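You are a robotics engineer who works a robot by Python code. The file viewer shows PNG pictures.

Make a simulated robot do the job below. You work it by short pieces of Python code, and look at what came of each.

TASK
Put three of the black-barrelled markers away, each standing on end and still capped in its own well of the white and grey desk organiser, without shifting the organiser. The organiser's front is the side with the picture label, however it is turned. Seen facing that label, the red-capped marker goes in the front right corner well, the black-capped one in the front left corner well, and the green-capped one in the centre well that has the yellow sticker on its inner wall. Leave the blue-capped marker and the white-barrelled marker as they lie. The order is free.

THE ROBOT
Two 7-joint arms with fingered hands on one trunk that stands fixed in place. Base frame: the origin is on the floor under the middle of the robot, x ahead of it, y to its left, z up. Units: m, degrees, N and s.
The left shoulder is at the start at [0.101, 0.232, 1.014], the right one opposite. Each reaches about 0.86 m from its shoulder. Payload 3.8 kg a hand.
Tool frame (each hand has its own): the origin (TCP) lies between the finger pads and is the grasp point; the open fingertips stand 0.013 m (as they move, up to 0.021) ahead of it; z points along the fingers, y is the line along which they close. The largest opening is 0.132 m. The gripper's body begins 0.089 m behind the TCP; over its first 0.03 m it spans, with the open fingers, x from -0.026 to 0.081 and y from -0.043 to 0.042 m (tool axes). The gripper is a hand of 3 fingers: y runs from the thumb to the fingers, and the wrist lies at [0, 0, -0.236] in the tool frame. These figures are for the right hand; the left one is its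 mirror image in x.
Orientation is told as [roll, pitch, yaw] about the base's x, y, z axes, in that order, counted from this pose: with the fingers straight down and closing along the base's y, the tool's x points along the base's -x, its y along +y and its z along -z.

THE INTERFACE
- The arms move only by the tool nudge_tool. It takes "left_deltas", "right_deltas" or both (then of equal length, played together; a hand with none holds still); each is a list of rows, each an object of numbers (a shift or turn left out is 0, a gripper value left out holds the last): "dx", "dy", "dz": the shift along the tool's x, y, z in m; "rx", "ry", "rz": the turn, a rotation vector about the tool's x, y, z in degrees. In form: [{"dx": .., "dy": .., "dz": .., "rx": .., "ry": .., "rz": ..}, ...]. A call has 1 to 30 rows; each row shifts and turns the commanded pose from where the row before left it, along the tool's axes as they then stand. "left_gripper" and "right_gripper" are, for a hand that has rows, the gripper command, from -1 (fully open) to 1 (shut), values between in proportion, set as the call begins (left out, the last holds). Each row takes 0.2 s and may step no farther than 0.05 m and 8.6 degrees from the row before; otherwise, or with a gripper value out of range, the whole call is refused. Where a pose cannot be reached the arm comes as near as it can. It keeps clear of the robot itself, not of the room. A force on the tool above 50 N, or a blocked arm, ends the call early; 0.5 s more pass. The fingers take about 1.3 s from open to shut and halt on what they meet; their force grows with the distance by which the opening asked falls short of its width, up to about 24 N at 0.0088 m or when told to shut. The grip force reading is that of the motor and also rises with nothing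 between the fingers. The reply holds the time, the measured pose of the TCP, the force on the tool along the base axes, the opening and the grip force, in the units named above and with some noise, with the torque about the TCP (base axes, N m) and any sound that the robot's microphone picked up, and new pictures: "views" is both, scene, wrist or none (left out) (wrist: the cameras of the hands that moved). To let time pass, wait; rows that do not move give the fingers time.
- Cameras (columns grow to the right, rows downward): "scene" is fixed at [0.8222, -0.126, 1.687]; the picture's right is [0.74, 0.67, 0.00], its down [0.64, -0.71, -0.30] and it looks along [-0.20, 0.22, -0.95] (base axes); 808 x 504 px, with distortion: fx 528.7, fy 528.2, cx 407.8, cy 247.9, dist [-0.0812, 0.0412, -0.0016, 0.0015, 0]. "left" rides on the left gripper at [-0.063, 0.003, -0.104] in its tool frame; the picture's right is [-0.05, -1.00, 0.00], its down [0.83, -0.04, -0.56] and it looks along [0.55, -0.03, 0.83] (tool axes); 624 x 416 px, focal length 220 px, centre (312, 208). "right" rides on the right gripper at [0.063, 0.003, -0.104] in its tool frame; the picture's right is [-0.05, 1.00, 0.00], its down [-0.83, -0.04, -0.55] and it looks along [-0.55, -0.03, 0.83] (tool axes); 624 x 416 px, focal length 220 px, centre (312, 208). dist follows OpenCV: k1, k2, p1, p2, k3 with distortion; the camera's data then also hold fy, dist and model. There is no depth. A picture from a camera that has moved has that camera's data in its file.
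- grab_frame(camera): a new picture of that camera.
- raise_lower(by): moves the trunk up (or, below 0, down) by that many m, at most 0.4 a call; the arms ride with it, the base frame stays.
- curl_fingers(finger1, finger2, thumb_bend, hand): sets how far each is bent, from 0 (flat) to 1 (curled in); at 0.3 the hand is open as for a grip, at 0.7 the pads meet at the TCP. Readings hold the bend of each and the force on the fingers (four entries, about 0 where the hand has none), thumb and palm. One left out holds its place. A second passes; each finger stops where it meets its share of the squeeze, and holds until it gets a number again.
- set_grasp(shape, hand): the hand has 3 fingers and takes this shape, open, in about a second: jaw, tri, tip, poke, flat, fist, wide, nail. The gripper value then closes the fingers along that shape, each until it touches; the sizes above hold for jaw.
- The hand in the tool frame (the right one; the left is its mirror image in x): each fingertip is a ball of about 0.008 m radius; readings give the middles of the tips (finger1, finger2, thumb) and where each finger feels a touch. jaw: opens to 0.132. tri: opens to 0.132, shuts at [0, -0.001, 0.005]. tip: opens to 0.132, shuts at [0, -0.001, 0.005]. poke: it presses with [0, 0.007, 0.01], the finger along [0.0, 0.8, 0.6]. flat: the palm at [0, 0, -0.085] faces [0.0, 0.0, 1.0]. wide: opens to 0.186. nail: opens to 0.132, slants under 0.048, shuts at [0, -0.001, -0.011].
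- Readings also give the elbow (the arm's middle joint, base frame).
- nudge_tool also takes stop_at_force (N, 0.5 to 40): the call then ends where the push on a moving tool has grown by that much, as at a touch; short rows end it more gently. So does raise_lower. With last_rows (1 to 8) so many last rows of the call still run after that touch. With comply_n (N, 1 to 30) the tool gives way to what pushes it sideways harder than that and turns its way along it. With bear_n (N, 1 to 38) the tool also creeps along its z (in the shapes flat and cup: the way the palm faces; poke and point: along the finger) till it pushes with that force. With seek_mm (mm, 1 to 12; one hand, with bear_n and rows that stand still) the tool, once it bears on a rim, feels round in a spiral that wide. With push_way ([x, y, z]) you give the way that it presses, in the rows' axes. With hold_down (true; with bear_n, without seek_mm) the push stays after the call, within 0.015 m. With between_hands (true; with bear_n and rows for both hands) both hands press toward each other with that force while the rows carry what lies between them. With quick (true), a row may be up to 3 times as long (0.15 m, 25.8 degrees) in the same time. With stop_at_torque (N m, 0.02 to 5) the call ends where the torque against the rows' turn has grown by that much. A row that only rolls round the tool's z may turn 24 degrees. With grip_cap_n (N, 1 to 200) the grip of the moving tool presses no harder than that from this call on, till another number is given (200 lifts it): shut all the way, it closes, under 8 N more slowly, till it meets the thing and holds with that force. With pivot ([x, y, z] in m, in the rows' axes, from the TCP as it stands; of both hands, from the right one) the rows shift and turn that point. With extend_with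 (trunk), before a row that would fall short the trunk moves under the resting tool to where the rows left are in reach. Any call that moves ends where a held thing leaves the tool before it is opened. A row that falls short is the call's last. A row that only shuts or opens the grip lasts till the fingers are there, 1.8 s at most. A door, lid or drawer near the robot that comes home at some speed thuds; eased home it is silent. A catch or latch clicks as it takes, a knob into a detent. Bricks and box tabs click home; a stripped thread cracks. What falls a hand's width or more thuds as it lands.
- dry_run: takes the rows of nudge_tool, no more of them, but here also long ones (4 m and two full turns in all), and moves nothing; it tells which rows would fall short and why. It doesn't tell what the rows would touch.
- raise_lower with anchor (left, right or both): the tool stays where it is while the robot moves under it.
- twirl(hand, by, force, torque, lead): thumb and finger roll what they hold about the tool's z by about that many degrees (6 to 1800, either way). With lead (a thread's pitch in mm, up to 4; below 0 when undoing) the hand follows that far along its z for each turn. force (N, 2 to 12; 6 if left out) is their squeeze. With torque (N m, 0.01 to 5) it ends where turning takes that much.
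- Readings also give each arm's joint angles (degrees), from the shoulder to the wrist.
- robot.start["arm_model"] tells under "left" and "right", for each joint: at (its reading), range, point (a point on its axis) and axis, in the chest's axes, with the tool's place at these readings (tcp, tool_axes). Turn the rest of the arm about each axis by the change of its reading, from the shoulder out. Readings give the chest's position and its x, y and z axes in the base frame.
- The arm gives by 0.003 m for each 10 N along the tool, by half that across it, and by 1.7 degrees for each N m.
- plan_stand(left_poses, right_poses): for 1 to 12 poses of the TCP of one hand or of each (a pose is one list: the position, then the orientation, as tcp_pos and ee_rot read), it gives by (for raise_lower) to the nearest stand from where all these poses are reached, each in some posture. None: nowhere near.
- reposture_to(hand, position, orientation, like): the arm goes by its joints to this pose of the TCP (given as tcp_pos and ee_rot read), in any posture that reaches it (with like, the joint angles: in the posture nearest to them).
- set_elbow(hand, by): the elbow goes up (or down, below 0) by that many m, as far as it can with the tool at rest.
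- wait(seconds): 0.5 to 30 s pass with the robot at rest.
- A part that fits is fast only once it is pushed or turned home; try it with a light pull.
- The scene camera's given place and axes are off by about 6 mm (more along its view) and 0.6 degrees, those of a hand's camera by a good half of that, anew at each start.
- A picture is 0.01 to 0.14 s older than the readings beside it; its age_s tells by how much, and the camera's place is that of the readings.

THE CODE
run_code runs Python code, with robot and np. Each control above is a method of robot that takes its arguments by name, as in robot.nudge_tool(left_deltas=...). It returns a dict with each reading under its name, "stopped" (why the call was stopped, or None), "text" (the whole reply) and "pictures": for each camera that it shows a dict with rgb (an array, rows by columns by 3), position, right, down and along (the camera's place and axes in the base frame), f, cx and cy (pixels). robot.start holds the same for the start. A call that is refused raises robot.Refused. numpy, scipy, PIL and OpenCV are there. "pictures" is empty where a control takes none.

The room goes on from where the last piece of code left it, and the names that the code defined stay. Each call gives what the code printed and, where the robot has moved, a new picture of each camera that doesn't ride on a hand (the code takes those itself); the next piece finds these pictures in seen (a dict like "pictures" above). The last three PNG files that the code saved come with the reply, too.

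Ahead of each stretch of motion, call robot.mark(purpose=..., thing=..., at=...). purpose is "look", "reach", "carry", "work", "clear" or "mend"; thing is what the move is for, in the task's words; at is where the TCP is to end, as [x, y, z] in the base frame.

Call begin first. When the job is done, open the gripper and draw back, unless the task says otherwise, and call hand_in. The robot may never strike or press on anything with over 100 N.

Request:
begin()

```text
The code runs in /workdir/runs/start0.
time_s: 0.0
left_tcp_pos: [0.5014, 0.2056, 1.055]
left_ee_rot: [0.0, 0.0, 0.1]
left_force: [0.4, -0.2, -0.2]
left_wrist_torque: [-0.01, 0.02, 0.02]
left_gripper_width: 0.1319
left_gripper_force: 0.0
left_shape: jaw
left_bend: [0.3, 0.3, 0.3]
left_finger forces: [0.0, 0.0, 0.1, 0.0, 0.0, 0.1]
left_fingertips: [[-0.0109, 0.0741, 0.0046], [0.0121, 0.0735, 0.0047], [0.0003, -0.0745, 0.0042]]
left_joint angles: [143.4, 70.6, -70.6, 87.8, -65.2, 115.2, -33.9]
left_elbow: [0.3328, 0.4105, 1.1536]
right_tcp_pos: [0.462, -0.186, 0.9879]
right_ee_rot: [-0.1, -0.1, -0.1]
right_force: [-0.6, -0.5, -0.7]
right_wrist_torque: [-0.03, -0.02, 0.01]
right_gripper_width: 0.1319
right_gripper_force: 0.1
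right_shape: jaw
right_bend: [0.3, 0.3, 0.3]
right_finger forces: [0.0, 0.0, 0.0, 0.0, 0.0, 0.0]
right_fingertips: [[0.0113, 0.0742, 0.0049], [-0.0117, 0.0738, 0.005], [0.0002, -0.075, 0.0037]]
right_joint angles: [123.9, 70.5, -50.6, 106.0, 111.4, -115.2, -19.0]
right_elbow: [0.3493, -0.4269, 1.0858]
trunk travel left (down, up): [-0.3, 0.182]
chest position: [0.0552, 0.0004, 1.0018]
chest axes: [[0.8433, 0.0003, -0.5375], [-0.0004, 1.0, 0.0], [0.5375, 0.0002, 0.8433]]
at 0 s; pictures: scene
```

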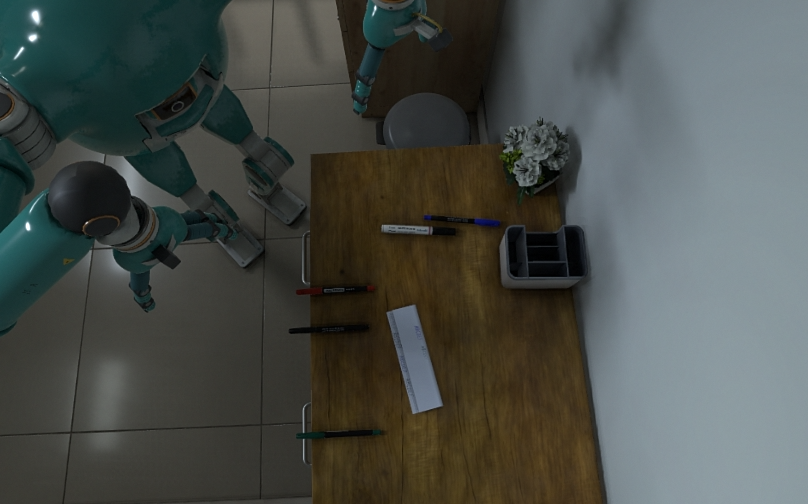

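```python
import numpy as np, cv2, json
from PIL import Image
print(robot.start.keys())
print(robot.start['arm_model'])
p=robot.start['pictures']['scene']
print({k:v for k,v in p.items() if k!='rgb'})
def save(rgb,name,box=None,s=1,gamma=1.0):
    a=rgb
    if box: a=a[box[1]:box[3],box[0]:box[2]]
    a=(255*(a/255.)**gamma).astype(np.uint8)
    a=cv2.resize(a,None,fx=s,fy=s,interpolation=cv2.INTER_CUBIC)
    Image.fromarray(a).save(name)
save(p['rgb'],'s.png',(270,100,620,480),3,0.7)
for c in ['left','right']:
    r=robot.grab_frame(camera=c)
    q=r['pictures'][c]
    print({k:v for k,v in q.items() if k!='rgb'})
    save(q['rgb'],c+'.png',None,2,0.8)
```

```text
dict_keys(['stopped', 'text', 'time_s', 'left_tcp_pos', 'left_ee_rot', 'left_force', 'left_wrist_torque', 'left_gripper_width', 'left_gripper_force', 'left_shape', 'left_bend', 'left_finger forces', 'left_fingertips', 'left_joint angles', 'left_elbow', 'right_tcp_pos', 'right_ee_rot', 'right_force', 'right_wrist_torque', 'right_gripper_width', 'right_gripper_force', 'right_shape', 'right_bend', 'right_finger forces', 'right_fingertips', 'right_joint angles', 'right_elbow', 'trunk travel left (down, up)', 'chest position', 'chest axes', 'pictures', 'arm_model'])
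{'left': {'at': [143.45, 70.58, -70.59, 87.77, -65.22, 115.16, -33.88], 'range': [[-66.0, 170.0], [-23.0, 147.0], [-147.0, 147.0], [2.0, 144.0], [-164.0, 164.0], [-115.0, 115.0], [-172.0, 172.0]], 'point': [[0.02, 0.1739, 0.0], [0.0322, 0.232, 0.0351], [0.0665, 0.2925, 0.1024], [0.1521, 0.4107, 0.277], [0.1812, 0.3586, 0.3569], [0.2212, 0.2066, 0.4845], [0.2507, 0.2066, 0.4381]], 'axis': [[0.0, -0.9553, -0.2955], [-0.8033, -0.176, 0.569], [-0.3552, -0.6253, -0.6949], [0.9165, -0.0867, -0.3905], [-0.1975, 0.7507, -0.6304], [0.6999, 0.5583, 0.4455], [-0.5373, 0.0006, 0.8434]], 'slides': [False, False, False, False, False, False, False], 'tcp': [0.3482, 0.2065, 0.2852], 'tool_axes': [[-0.8434, -0.0009, -0.5373], [-0.0005, 1.0, -0.001], [0.5373, -0.0006, -0.8434]]}, 'right': {'at': [123.86, 70.46, -50.65, 105.97, 111.37, -115.17, -18.96], 'range': [[-66.0, 170.0], [-23.0, 147.0], [-147.0, 147.0], [2.0, 144.0], [-164.0, 164.0], [-115.0, 115.0], [-172.0, 172.0]], 'point': [[0.02, -0.1739, 0.0], [0.0369, -0.2335, 0.0303], [0.085, -0.2981, 0.084], [0.2018, -0.4279, 0.2299], [0.219, -0.3597, 0.3006], [0.2228, -0.1865, 0.4051], [0.2524, -0.1865, 0.3588]], 'axis': [[0.0, -0.9553, 0.2955], [0.5571, -0.2454, -0.7933], [0.4966, -0.6672, 0.5552], [-0.8528, -0.2562, 0.455], [0.0185, 0.856, 0.5166], [0.7968, -0.3248, 0.5096], [0.5388, 0.0, -0.8424]], 'slides': [False, False, False, False, False, False, False], 'tcp': [0.3501, -0.1865, 0.206], 'tool_axes': [[-0.8424, -0.0001, -0.5388], [-0.0001, 1.0, 0.0], [0.5388, 0.0, -0.8424]]}}
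{'position': array([ 0.8222, -0.126 ,  1.687 ]), 'right': array([0.7436, 0.6686, 0.    ]), 'down': array([ 0.6385, -0.7101, -0.2969]), 'along': array([-0.1985,  0.2208, -0.9549]), 'f': 528.7, 'cx': 407.8, 'cy': 247.9, 'fy': 528.2, 'dist': array([-0.0812,  0.0412, -0.0016,  0.0015,  0.    ]), 'model': 'radial', 'age_s': 0.09}
{'position': array([0.5638, 0.2092, 1.1599]), 'right': array([ 5.450e-02, -9.985e-01,  7.000e-04]), 'down': array([-0.8305, -0.0449,  0.5553]), 'along': array([-0.5543, -0.0308, -0.8317]), 'f': 219.8, 'cx': 312.0, 'cy': 208.0, 'age_s': 0.1}
{'position': array([ 0.3966, -0.1827,  1.0903]), 'right': array([ 0.0521,  0.9987, -0.    ]), 'down': array([ 0.8302, -0.0433,  0.5558]), 'along': array([ 0.5551, -0.0289, -0.8313]), 'f': 219.8, 'cx': 312.0, 'cy': 208.0, 'age_s': 0.094}
at 0 s; pictures: s.png, left.png, right.png
```

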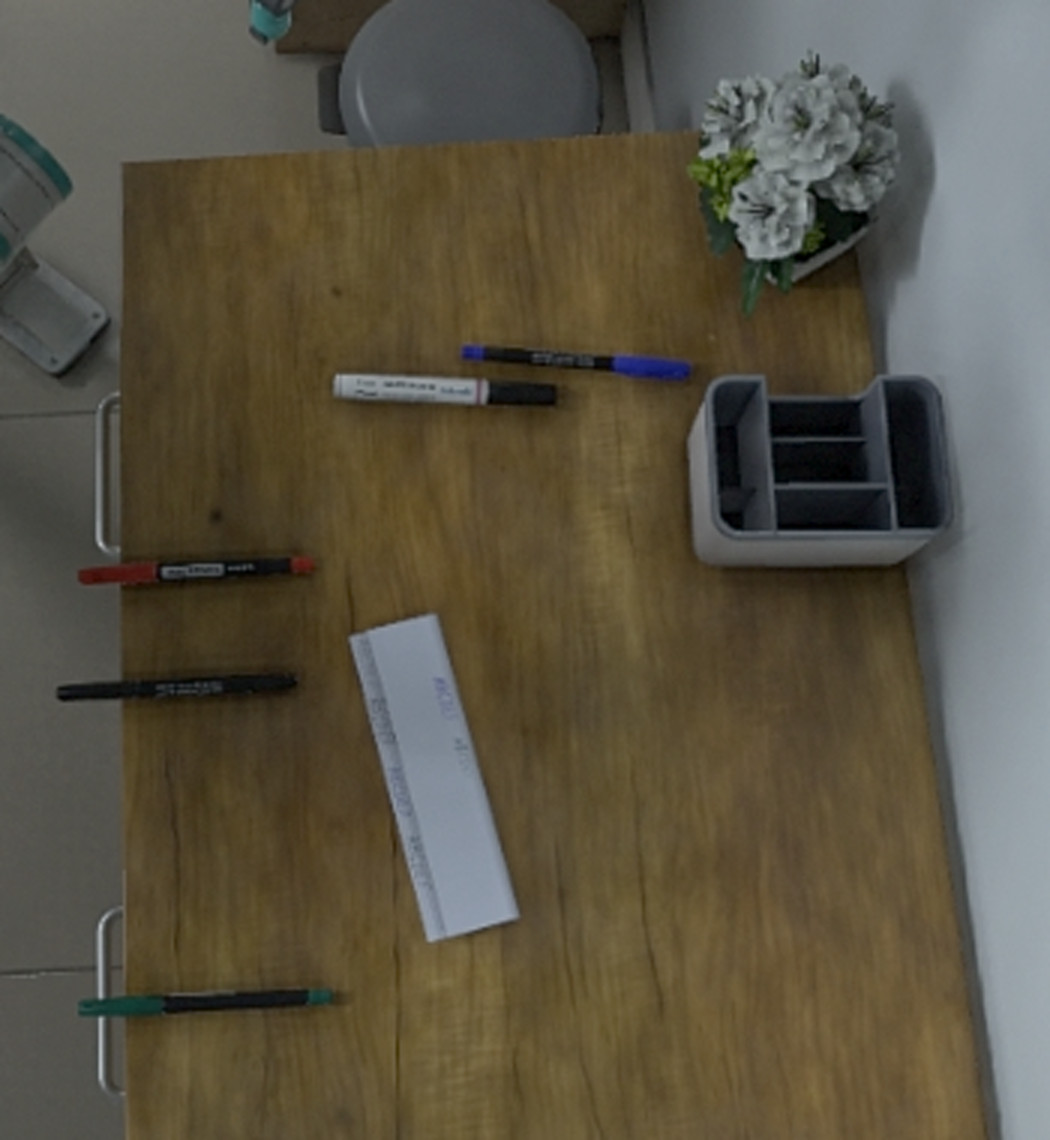

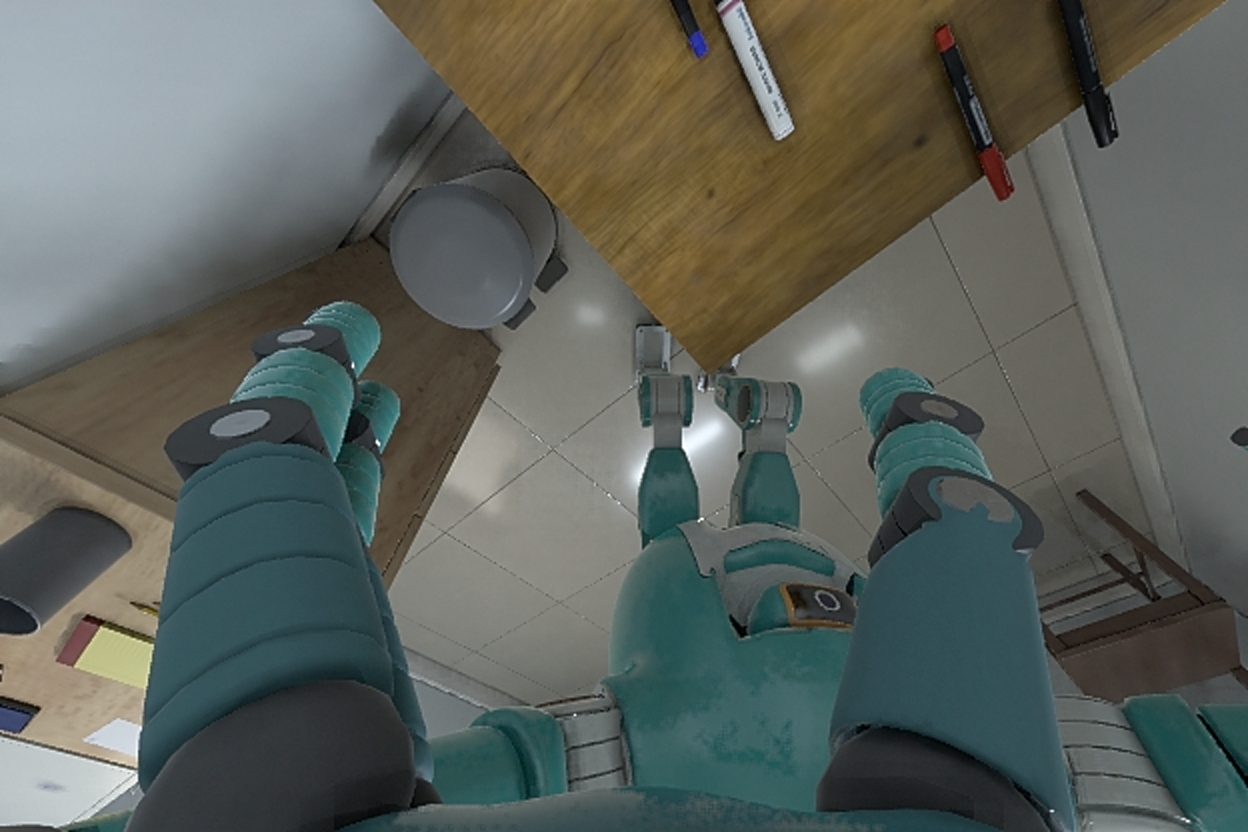

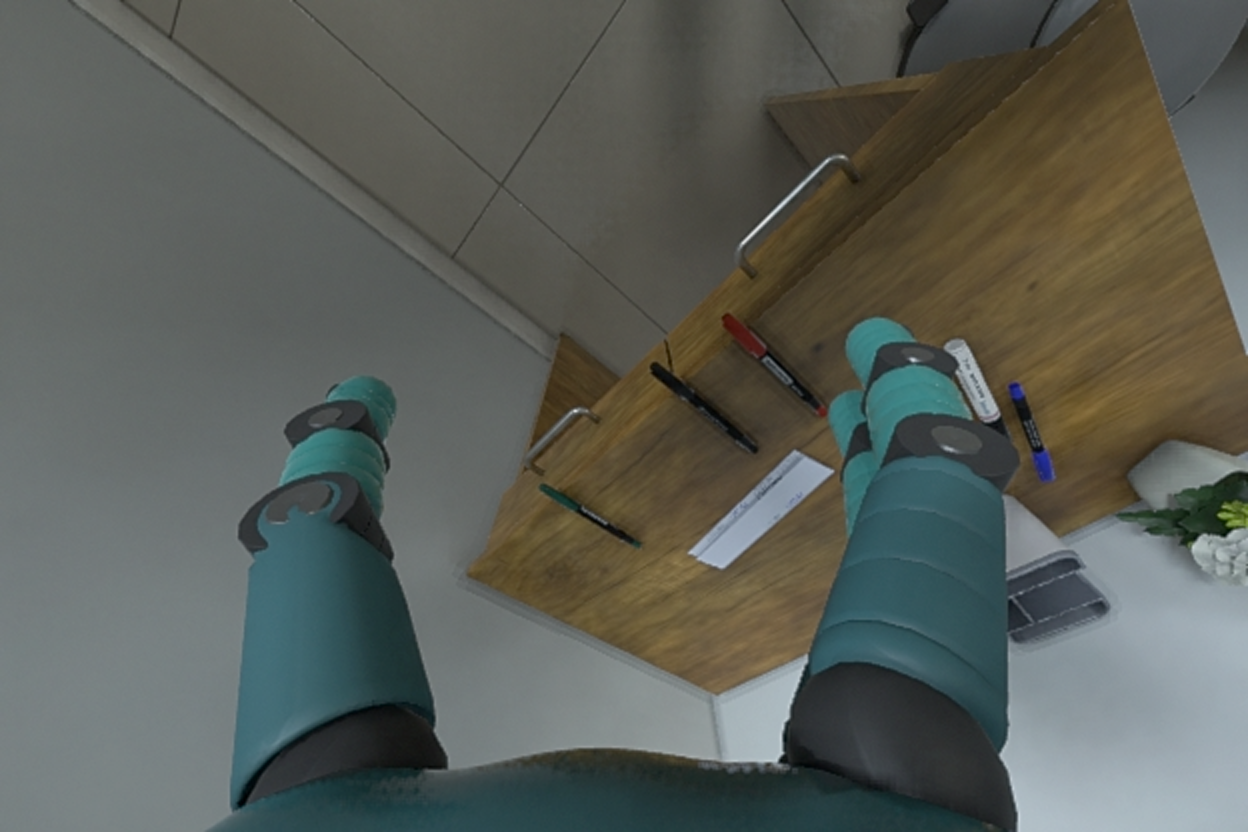

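```python
S0=robot.grab_frame(camera='scene')['pictures']['scene']
L0=robot.grab_frame(camera='left')['pictures']['left']
R0=robot.grab_frame(camera='right')['pictures']['right']
def ray(p,u,v):
    if 'dist' in p and p['dist'] is not None:
        K=np.array([[p['f'],0,p['cx']],[0,p.get('fy',p['f']),p['cy']],[0,0,1]])
        x,y=cv2.undistortPoints(np.array([[[u,v]]],float),K,np.array(p['dist']))[0,0]
    else:
        x=(u-p['cx'])/p['f'];y=(v-p['cy'])/p['f']
    d=x*np.array(p['right'])+y*np.array(p['down'])+np.array(p['along'])
    return np.array(p['position']),d/np.linalg.norm(d)
def onz(p,u,v,z):
    o,d=ray(p,u,v); return o+d*(z-o[2])/d[2]
def proj(p,X):
    X=np.atleast_2d(X)-np.array(p['position'])
    c=np.stack([X@p['right'],X@p['down'],X@p['along']],1)
    K=np.array([[p['f'],0,p['cx']],[0,p.get('fy',p['f']),p['cy']],[0,0,1]])
    d=np.array(p['dist']) if 'dist' in p else np.zeros(5)
    return cv2.projectPoints(c,np.zeros(3),np.zeros(3),K,d)[0][:,0]
def tri(obs):
    A=np.zeros((3,3));b=np.zeros(3);rs=[]
    for p,u,v in obs:
        o,d=ray(p,u,v);M=np.eye(3)-np.outer(d,d);A+=M;b+=M@o;rs.append((o,M))
    X=np.linalg.solve(A,b)
    return X,[float(np.linalg.norm(M@(X-o))) for o,M in rs]
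def zoom(rgb,name,box,s,gamma=0.7,step=10):
    a=rgb[box[1]:box[3],box[0]:box[2]]
    a=(255*(a/255.)**gamma).astype(np.uint8)
    a=cv2.resize(a,None,fx=s,fy=s,interpolation=cv2.INTER_CUBIC).copy()
    for u in range((box[0]//step+1)*step,box[2],step):
        x=int((u-box[0]+0.5)*s); cv2.line(a,(x,0),(x,8),(255,255,0),1); cv2.putText(a,str(u),(x-12,20),0,0.4,(255,255,0),1)
    for v in range((box[1]//step+1)*step,box[3],step):
        y=int((v-box[1]+0.5)*s); cv2.line(a,(0,y),(8,y),(255,255,0),1); cv2.putText(a,str(v),(10,y+4),0,0.4,(255,255,0),1)
    Image.fromarray(a).save(name)
def avg(cam,n=8):
    ps=[robot.grab_frame(camera=cam)['pictures'][cam] for _ in range(n)]
    q=dict(ps[-1]); q['rgb']=np.mean([p['rgb'].astype(float) for p in ps],0)
    return q
S0=avg('scene',8)
zoom(S0['rgb'],'a.png',(485,210,605,305),10,0.5)
zoom(S0['rgb'],'b.png',(280,270,400,345),10,0.6)
zoom(R0['rgb'],'c.png',(480,220,600,340),8,0.7)
np.set_printoptions(precision=4,suppress=True)
print('red cap',tri([(S0,296,292),(L0,503,99),(R0,363,158)]))
print('red end',tri([(S0,375,288),(L0,471,13),(R0,412,207)]))
print('black cap',tri([(S0,289,331),(L0,553,73),(R0,326,182)]))
print('corner',tri([(S0,311,154),(L0,355,187)]))
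print('green cap',tri([(S0,296,436),(R0,270,243)]))
print('green end',tri([(S0,383,432),(R0,321,273)]))
print('white end',tri([(S0,381,229),(L0,392,68),(R0,477,171)]))
print('blue end',tri([(S0,424,217),(L0,351,28),(R0,507,191)]))
```

```text
red cap (array([ 0.5307, -0.1088,  0.755 ]), [0.0033083101760205003, 0.00259473560559808, 0.0016698088318908022])
red end (array([ 0.6326, -0.0085,  0.7509]), [0.003005516356155257, 0.002407401212914069, 0.0016584335631301473])
black cap (array([ 0.5711, -0.1679,  0.7537]), [0.003902213368405493, 0.003187039985393245, 0.0016376199683409338])
corner (array([0.3531, 0.1072, 0.7522]), [0.002906103011471389, 0.0029061030114714086])
green cap (array([ 0.7094, -0.2862,  0.7472]), [0.0011338090473014804, 0.0011338090473013676])
green end (array([ 0.8144, -0.1819,  0.743 ]), [0.0012098813875699788, 0.001209881387569996])
white end (array([0.5635, 0.084 , 0.751 ]), [0.0019412451760071198, 0.0018078531457123373, 0.0004046018896929019])
blue end (array([0.6079, 0.1557, 0.7472]), [0.0019289954002838182, 0.0015277092078354977, 0.0005905272305367694])
at 0 s; pictures: a.png, b.png, c.png
```

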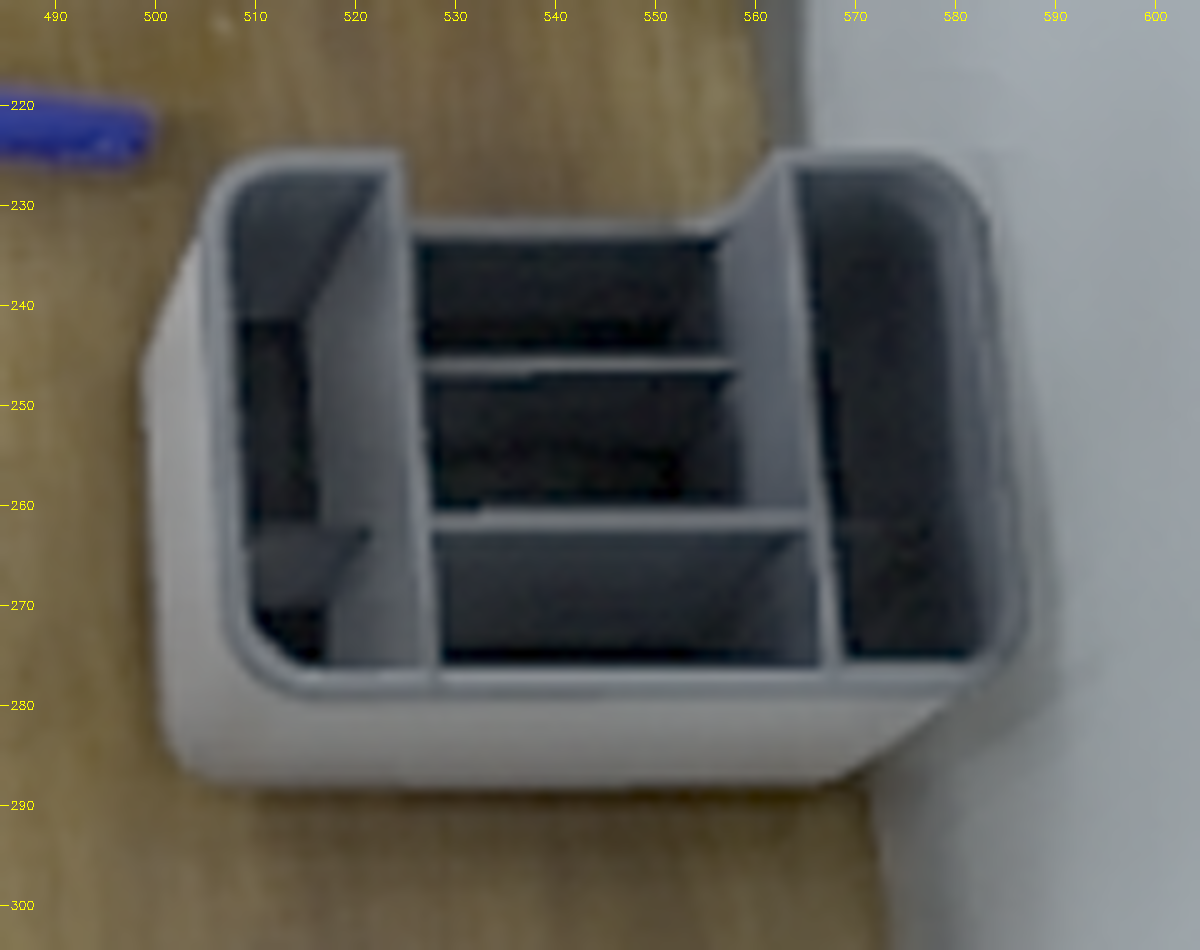

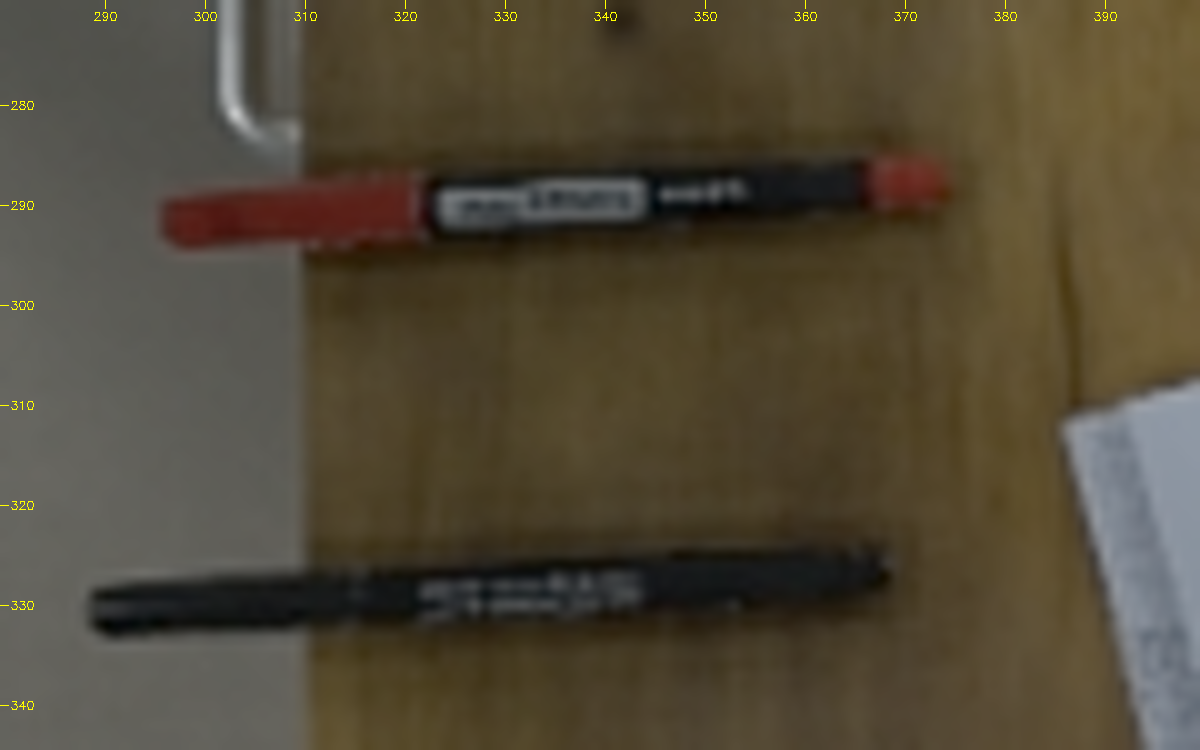

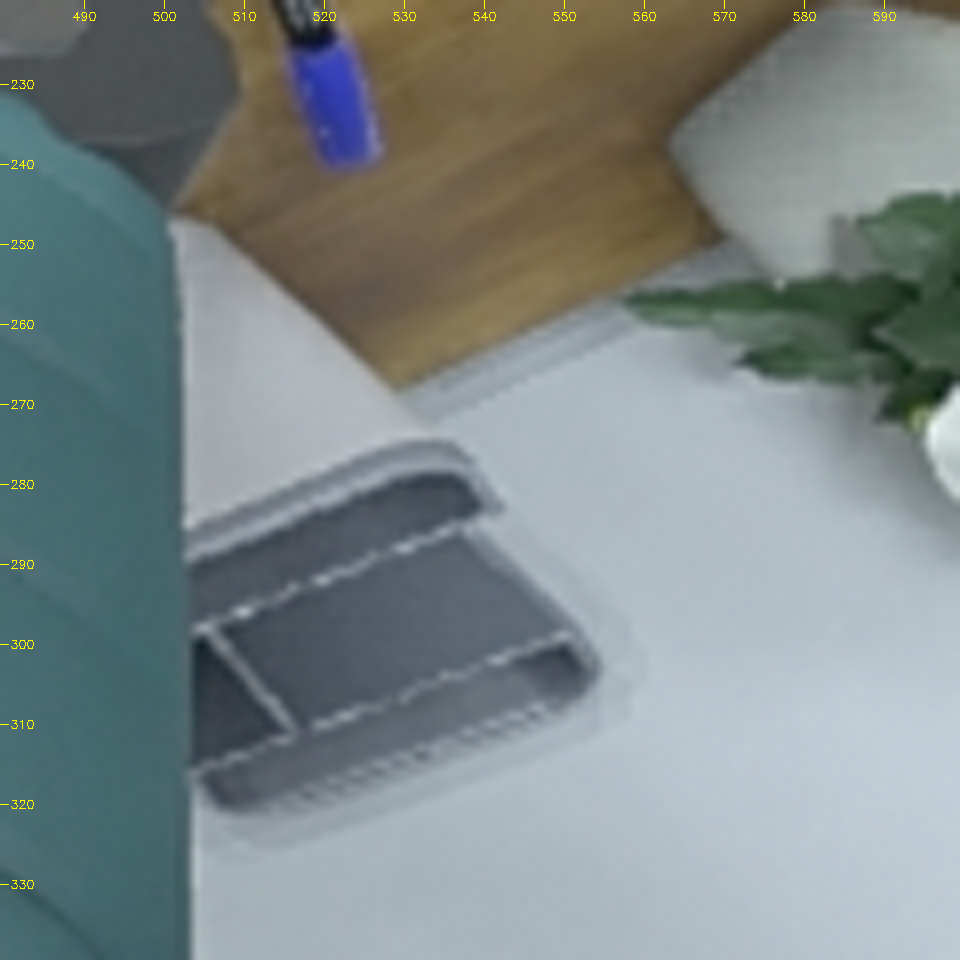

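```python
print('divider front right(wall side)',tri([(S0,563,225.5),(R0,551,299)]))
print('divider front (near side)',tri([(S0,524,225.5),(R0,541,284)]))
print('cross near',tri([(S0,527,261.5),(R0,505.5,298)]))
print('cross far',tri([(S0,566,261.5),(R0,517,311)]))
for z in [0.85,0.86,0.87]:
  print(z)
  for n,(u,v) in dict(a=(524,225.5),b=(563,225.5),c=(528,277),d=(567.5,277),e=(505,230),f=(508,272),g=(583,232),h=(587,270)).items():
    print(n,onz(S0,u,v,z))
for n,(u,v) in dict(b1=(499,247),b2=(501,283),b3=(510,288),b4=(566,288),c0=(311,154),c1=(312,500),c2=(500,144),w1=(561,222),w2=(572,290),w3=(601,500)).items():
    print(n,onz(S0,u,v,0.745))
zoom(S0['rgb'],'a.png',(480,100,620,305),6,0.5)
zoom(S0['rgb'],'b.png',(280,400,400,470),10,0.6)
```

```text
divider front right(wall side) (array([0.8186, 0.2811, 0.8247]), [0.0035330871322126227, 0.0035330871322125637])
divider front (near side) (array([0.7679, 0.235 , 0.8254]), [0.003582398455600576, 0.0035823984556006727])
cross near (array([0.8114, 0.1882, 0.824 ]), [0.0030547865090134753, 0.003054786509013306])
cross far (array([0.8612, 0.2336, 0.8231]), [0.002703007197083059, 0.002703007197083131])
0.85
a [0.7674 0.2278 0.85  ]
b [0.8167 0.2722 0.85  ]
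c [0.8278 0.1618 0.85  ]
d [0.8765 0.2053 0.85  ]
e [0.7485 0.2    0.85  ]
f [0.798  0.1465 0.85  ]
g [0.8491 0.2857 0.85  ]
h [0.8936 0.2366 0.85  ]
0.86
a [0.768  0.2236 0.86  ]
b [0.8168 0.2675 0.86  ]
c [0.8277 0.1584 0.86  ]
d [0.8758 0.2014 0.86  ]
e [0.7494 0.1961 0.86  ]
f [0.7983 0.1432 0.86  ]
g [0.8488 0.2808 0.86  ]
h [0.8927 0.2322 0.86  ]
0.87
a [0.7687 0.2194 0.87  ]
b [0.8168 0.2627 0.87  ]
c [0.8277 0.1549 0.87  ]
d [0.8752 0.1974 0.87  ]
e [0.7503 0.1922 0.87  ]
f [0.7986 0.14   0.87  ]
g [0.8485 0.2759 0.87  ]
h [0.8919 0.2279 0.87  ]
b1 [0.752  0.2071 0.745 ]
b2 [0.7985 0.1558 0.745 ]
b3 [0.8167 0.1595 0.745 ]
b4 [0.8938 0.2283 0.745 ]
c0 [0.3528 0.1085 0.745 ]
c1 [ 0.8009 -0.34    0.745 ]
c2 [0.6179 0.3764 0.745 ]
w1 [0.8089 0.3253 0.745 ]
w2 [0.9044 0.2327 0.745 ]
w3 [ 1.1586 -0.0208  0.745 ]
at 0 s; pictures: a.png, b.png
```

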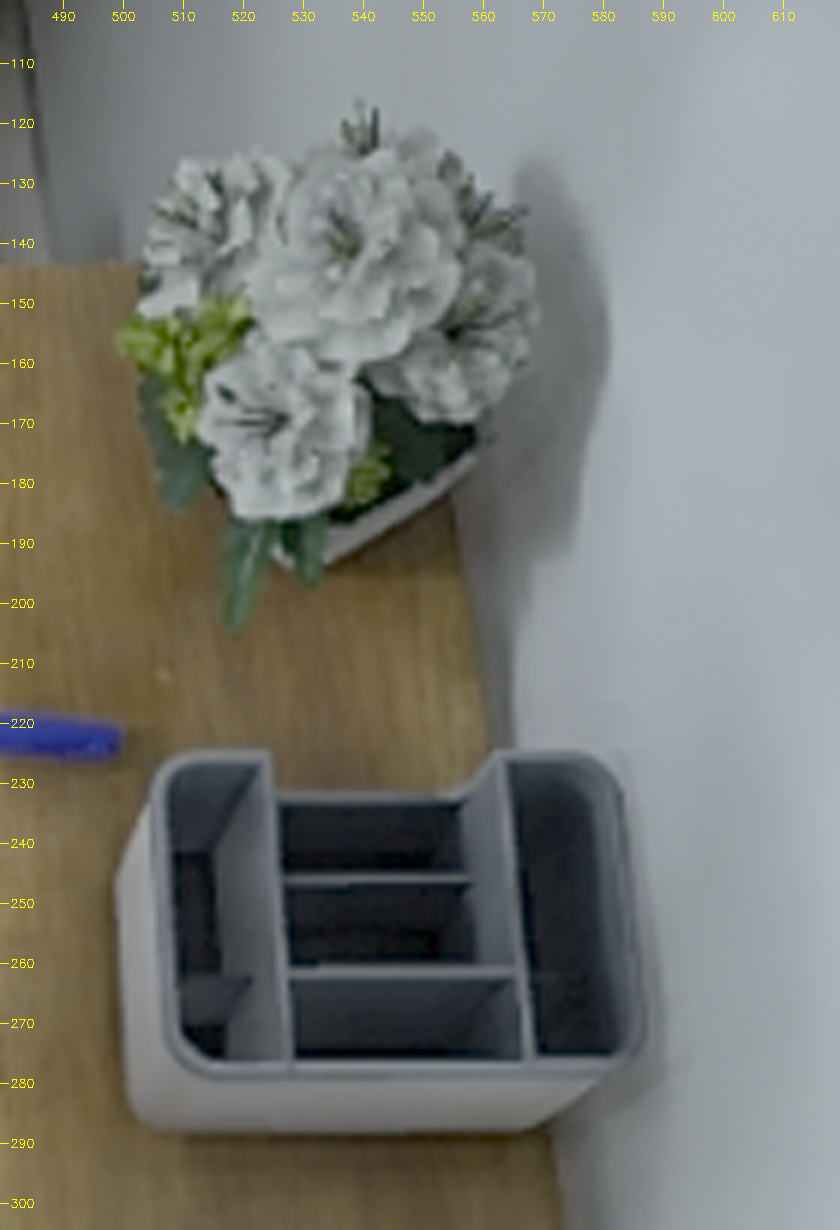

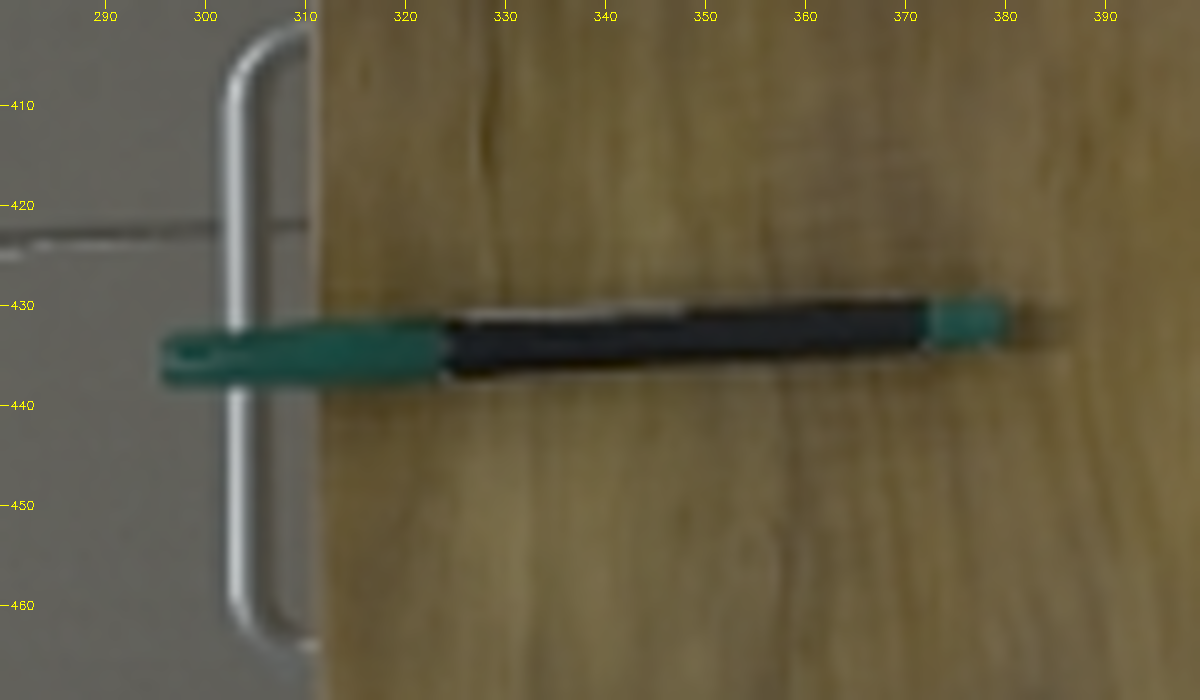

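```python
from scipy.spatial.transform import Rotation as Ro
RZ0=np.diag([-1.,1,-1])
def R_of(e): return Ro.from_euler('xyz',e,degrees=True).as_matrix()@RZ0
def e_of(R): return Ro.from_matrix(R@RZ0).as_euler('xyz',degrees=True)
def dirv(az,el): 
    a,e=np.radians([az,el]); return np.array([np.cos(a)*np.cos(e),np.sin(a)*np.cos(e),np.sin(e)])
def Rzx(z,x):
    z=z/np.linalg.norm(z); x=x-z*(x@z); x/=np.linalg.norm(x); return np.stack([x,np.cross(z,x),z],1)
def pose(p,R): return [float(a) for a in list(p)+list(e_of(R))]
UP=np.array([0,0,1.])
for hand,sg in (('right',1),('left',-1)):
    for nm,P in dict(red=[0.775,0.215,0.88],green=[0.82,0.23,0.88],black=[0.84,0.275,0.88]).items():
        for az in ((30,45) if hand=='right' else (0,20,45)):
            out=[]
            for el in (0,-20,-45,-70):
                R=Rzx(dirv(az,el),sg*UP)
                r=robot.plan_stand(**{hand+'_poses':[pose(P,R)]})
                out.append(r.get('by',r['text']))
            print(hand,nm,az,out)
print(r)
```

```text
code4:18: UserWarning: Gimbal lock detected. Setting third angle to zero since it is not possible to uniquely determine all angles.
  r=robot.plan_stand(**{hand+'_poses':[pose(P,R)]})
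right red 30 [-0.2, -0.1, None, None]
right red 45 [-0.2, -0.1, None, None]
right green 30 [-0.2, None, None, None]
right green 45 [-0.2, None, None, None]
right black 30 [None, None, None, None]
right black 45 [None, None, None, None]
left red 0 [0.0, 0.0, 0.0, None]
left red 20 [0.0, 0.0, 0.0, None]
left red 45 [-0.2, -0.2, -0.1, None]
left green 0 [0.0, 0.0, -0.1, None]
left green 20 [-0.1, -0.1, -0.1, None]
left green 45 [-0.2, -0.2, None, None]
left black 0 [-0.1, -0.1, -0.1, None]
left black 20 [-0.1, -0.2, -0.1, None]
left black 45 [-0.2, -0.2, None, None]
{'stopped': None, 'text': 'by: None', 'by': None, 'pictures': {}}
at 0 s; pictures: scene
```

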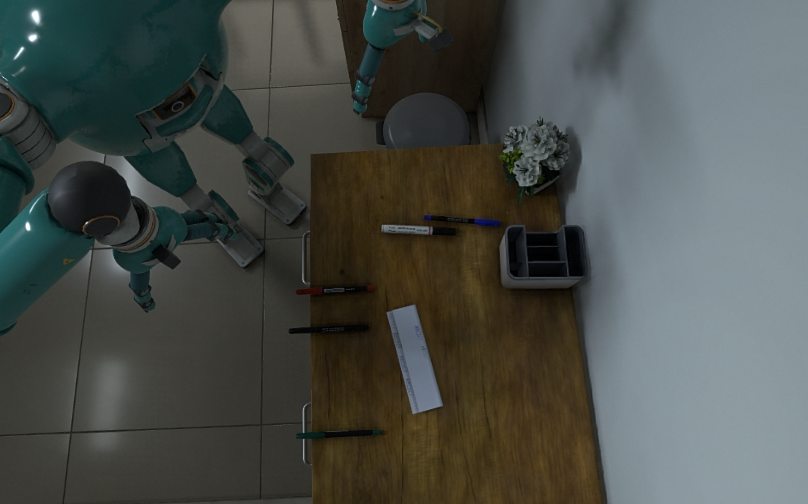

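```python
import warnings; warnings.filterwarnings('ignore')
def ps(hand,poses):
    return robot.plan_stand(**{hand+'_poses':poses}).get('by')
U=dirv(45,0); V=dirv(135,0)
caps=dict(red=np.array([0.5307,-0.1088,0.751]),black=np.array([0.5711,-0.1679,0.751]),green=np.array([0.707,-0.286,0.751]))
for hand,sg in (('right',1),('left',-1)):
    for nm,c in caps.items():
        for camside in (1,-1):
            out=[]
            for el in (-90,-75,-60,-45,-30):
                R=Rzx(dirv(45,el),-camside*sg*dirv(45,el+90))   # camside 1: camera on the -u / lower side
                out.append(ps(hand,[pose(c+0.02*U,R)]))
            print(hand,nm,'cam below' if camside==1 else 'cam above',out)
for nm,P in dict(green=[0.82,0.23,0.87],black=[0.84,0.275,0.87]).items():
  for az in (20,30,40):
    print('right',nm,az,[ps('right',[pose(P,Rzx(dirv(az,el),UP))]) for el in (5,-5,-10,-15,-20,-30)])
r=robot.dry_run(right_deltas=[dict(dx=-0.35,dy=0.4,dz=0.1)])
print(r['text'])
```

```text
right red cam below [0.0, 0.0, 0.0, 0.0, 0.0]
right red cam above [0.0, 0.0, 0.0, 0.0, 0.0]
right black cam below [0.0, 0.0, 0.0, 0.0, 0.0]
right black cam above [0.0, 0.0, 0.0, 0.0, 0.0]
right green cam below [None, -0.1, -0.2, -0.2, -0.1]
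right green cam above [None, -0.1, -0.2, -0.2, -0.1]
left red cam below [-0.1, 0.1, 0.1, -0.2, -0.2]
left red cam above [-0.1, 0.1, 0.1, -0.2, -0.2]
left black cam below [None, None, None, None, None]
left black cam above [None, None, None, None, None]
left green cam below [None, None, None, None, None]
left green cam above [None, None, None, None, None]
right green 20 [None, None, None, None, None, None]
right green 30 [-0.2, -0.2, -0.2, None, None, None]
right green 40 [-0.2, -0.2, -0.2, None, None, None]
right black 20 [None, None, None, None, None, None]
right black 30 [None, None, None, None, None, None]
right black 40 [None, None, None, None, None, None]
right hand would fall short: row 1 (row 1: the arm is stretched; short by 0.251 m and 0.0 degrees; no clear posture reaches the last pose from here; with extend_with the robot looks for a place from which the rows are in reach)
right fingertips at the last pose, as now bent (base frame): [[0.799, 0.288, 0.883], [0.823, 0.288, 0.883], [0.811, 0.139, 0.884]]
at 0 s; pictures: scene
```

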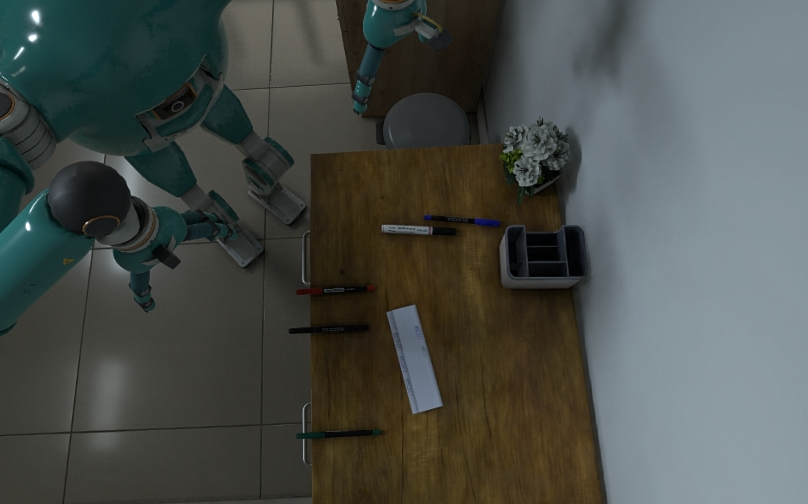

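```python
import time
from scipy.optimize import least_squares
AM=robot.start['arm_model']
def chest_of(r): return np.array(r['chest position']),np.array(r['chest axes']).T
def fk(hand,q,ch,pts=False):
    m=AM[hand]; R=np.eye(3); t=np.zeros(3); P=[]
    for i in range(7):
        a=np.array(m['axis'][i]);a=a/np.linalg.norm(a); p=np.array(m['point'][i])
        P.append(R@p+t)
        Ri=Ro.from_rotvec(a*np.radians(q[i]-m['at'][i])).as_matrix()
        t=t+R@(p-Ri@p); R=R@Ri
    p=R@np.array(m['tcp'])+t; Rt=R@np.array(m['tool_axes']).T
    c,C=ch
    if pts: return c+C@p,C@Rt,np.array([c+C@x for x in P])
    return c+C@p,C@Rt
ch0=chest_of(robot.start)
for h in ('left','right'):
    p,R,P=fk(h,robot.start[h+'_joint angles'],ch0,True); print(p,e_of(R)); print(P)
    best=max((np.linalg.norm(fk(h,[0,0,0,e,0,0,0],ch0,True)[2][5]-fk(h,[0,0,0,e,0,0,0],ch0,True)[2][1]),e) for e in range(2,60,2)); print(best)
t=time.time()
for z in (0.6,0.7,0.8,0.9,1.0,1.1,1.2):
    row=[]
    for x in np.arange(0.58,0.80,0.02):
        R=Rzx(dirv(0,-5),UP); W=np.array([x,-0.232,z])
        row.append(ps('right',[pose(W+0.236*R[:,2],R)]))
    print(z,row)
print(time.time()-t)
```

```text
[0.5019 0.2074 1.0547] [0.0134 0.098  0.0565]
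[[0.072  0.1743 0.991 ]
 [0.1011 0.2324 1.0141]
 [0.1662 0.293  1.0523]
 [0.3322 0.4113 1.1534]
 [0.3998 0.3592 1.2051]
 [0.5022 0.2073 1.2911]
 [0.5021 0.2073 1.2361]]
(np.float64(0.6229167963077862), 10)
[ 0.461  -0.1861  0.9879] [ 0.0113 -0.1442  0.0863]
[[ 0.0721 -0.1735  0.991 ]
 [ 0.1027 -0.2331  1.0075]
 [ 0.1721 -0.2977  1.027 ]
 [ 0.3489 -0.4275  1.0874]
 [ 0.4013 -0.3593  1.1379]
 [ 0.4605 -0.1861  1.2242]
 [ 0.4606 -0.1861  1.1692]]
(np.float64(0.622780350759093), 10)
0.6 [-0.2, -0.2, -0.3, -0.3, -0.3, -0.3, -0.3, -0.3, -0.3, -0.3, None, None]
0.7 [-0.1, -0.2, -0.2, -0.2, -0.3, -0.3, -0.3, -0.3, -0.3, -0.3, None, None]
0.8 [-0.1, -0.1, -0.2, -0.2, -0.3, -0.3, -0.3, -0.3, -0.3, -0.3, None, None]
0.9 [0.0, -0.1, -0.1, -0.2, -0.2, -0.2, -0.2, -0.2, None, None, None, None]
1.0 [0.0, 0.0, -0.1, -0.1, -0.1, -0.1, -0.1, None, None, None, None, None]
1.1 [0.0, 0.0, 0.0, 0.0, 0.0, 0.0, None, None, None, None, None, None]
1.2 [0.1, 0.1, 0.0, 0.0, 0.0, None, None, None, None, None, None, None]
10.934449911117554
at 0 s; pictures: scene
```

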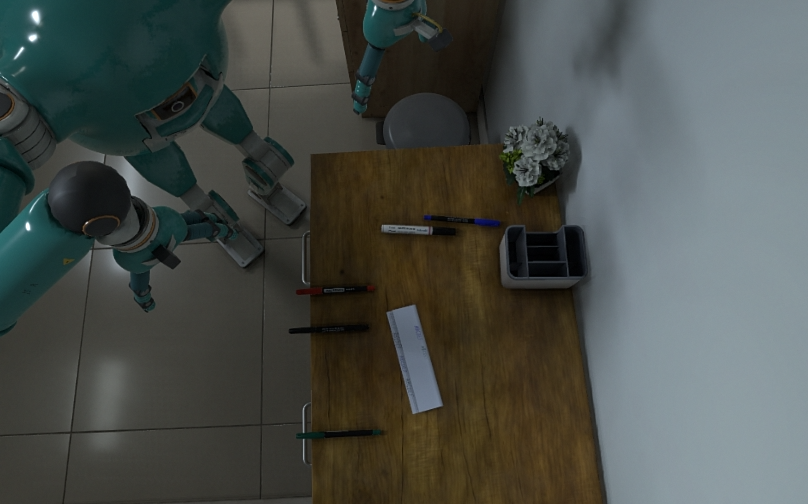

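```python
hand='left';sg=-1
for nm in ('black','red'):
  c=caps[nm]
  for off in (0.02,0.12):
    for roll in (0,10,20,30,45):
        out=[]
        for el in (-105,-90,-75,-60,-45):
            R=Rzx(dirv(45,el),-sg*dirv(45,el+90))
            R=Ro.from_rotvec(-U*np.radians(roll)).as_matrix()@R
            out.append(ps(hand,[pose(c+off*U,R)]))
        print(nm,off,roll,R[:,2],out)
R0=avg('right',4)
zoom(R0['rgb'],'c.png',(540,200,624,310),10,0.7)
for z in (0.82,0.85,0.88,0.91):
    print(z,[onz(S0,u,v,z)[:2] for u,v in ((519,204),(526,172),(526,186),(500,157),(540,141),(556,170))])
```

```text
black 0.02 0 [ 0.5     0.5    -0.7071] [None, None, None, None, None]
black 0.02 10 [ 0.5868  0.4132 -0.6964] [-0.1, -0.1, None, 0.0, None]
black 0.02 20 [ 0.671   0.329  -0.6645] [-0.1, -0.1, 0.1, 0.0, -0.2]
black 0.02 30 [ 0.75    0.25   -0.6124] [-0.1, -0.1, 0.1, 0.0, -0.2]
black 0.02 45 [ 0.8536  0.1464 -0.5   ] [0.0, 0.0, 0.0, 0.0, -0.1]
black 0.12 0 [ 0.5     0.5    -0.7071] [None, None, None, None, None]
black 0.12 10 [ 0.5868  0.4132 -0.6964] [None, -0.1, -0.1, 0.0, None]
black 0.12 20 [ 0.671   0.329  -0.6645] [-0.2, -0.1, -0.1, 0.0, 0.0]
black 0.12 30 [ 0.75    0.25   -0.6124] [-0.2, -0.2, -0.1, -0.2, 0.0]
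black 0.12 45 [ 0.8536  0.1464 -0.5   ] [-0.1, 0.0, 0.0, 0.0, -0.2]
red 0.02 0 [ 0.5     0.5    -0.7071] [-0.1, -0.1, 0.1, 0.1, -0.2]
red 0.02 10 [ 0.5868  0.4132 -0.6964] [-0.1, -0.1, -0.2, -0.2, -0.1]
red 0.02 20 [ 0.671   0.329  -0.6645] [0.0, 0.0, -0.1, 0.0, -0.1]
red 0.02 30 [ 0.75    0.25   -0.6124] [0.0, 0.0, 0.0, 0.0, 0.0]
red 0.02 45 [ 0.8536  0.1464 -0.5   ] [0.0, 0.0, 0.0, 0.0, 0.0]
red 0.12 0 [ 0.5     0.5    -0.7071] [-0.1, -0.1, -0.1, -0.1, 0.0]
red 0.12 10 [ 0.5868  0.4132 -0.6964] [-0.1, -0.1, -0.1, -0.1, -0.2]
red 0.12 20 [ 0.671   0.329  -0.6645] [-0.2, 0.0, 0.0, 0.0, 0.0]
red 0.12 30 [ 0.75    0.25   -0.6124] [0.0, 0.0, 0.0, 0.0, 0.0]
red 0.12 45 [ 0.8536  0.1464 -0.5   ] [0.0, 0.0, 0.0, 0.0, 0.0]
0.82 [array([0.7338, 0.2664]), array([0.7046, 0.3239]), array([0.7216, 0.3021]), array([0.6508, 0.3157]), array([0.6851, 0.3912]), array([0.7427, 0.3638])]
0.85 [array([0.7369, 0.2528]), array([0.7087, 0.3083]), array([0.7251, 0.2873]), array([0.6567, 0.3004]), array([0.6899, 0.3733]), array([0.7455, 0.3469])]
0.88 [array([0.7399, 0.2392]), array([0.7128, 0.2928]), array([0.7286, 0.2725]), array([0.6627, 0.2851]), array([0.6946, 0.3554]), array([0.7482, 0.3299])]
0.91 [array([0.743 , 0.2256]), array([0.7168, 0.2772]), array([0.7321, 0.2577]), array([0.6686, 0.2698]), array([0.6994, 0.3375]), array([0.751, 0.313])]
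at 0 s; pictures: scene, c.png
```

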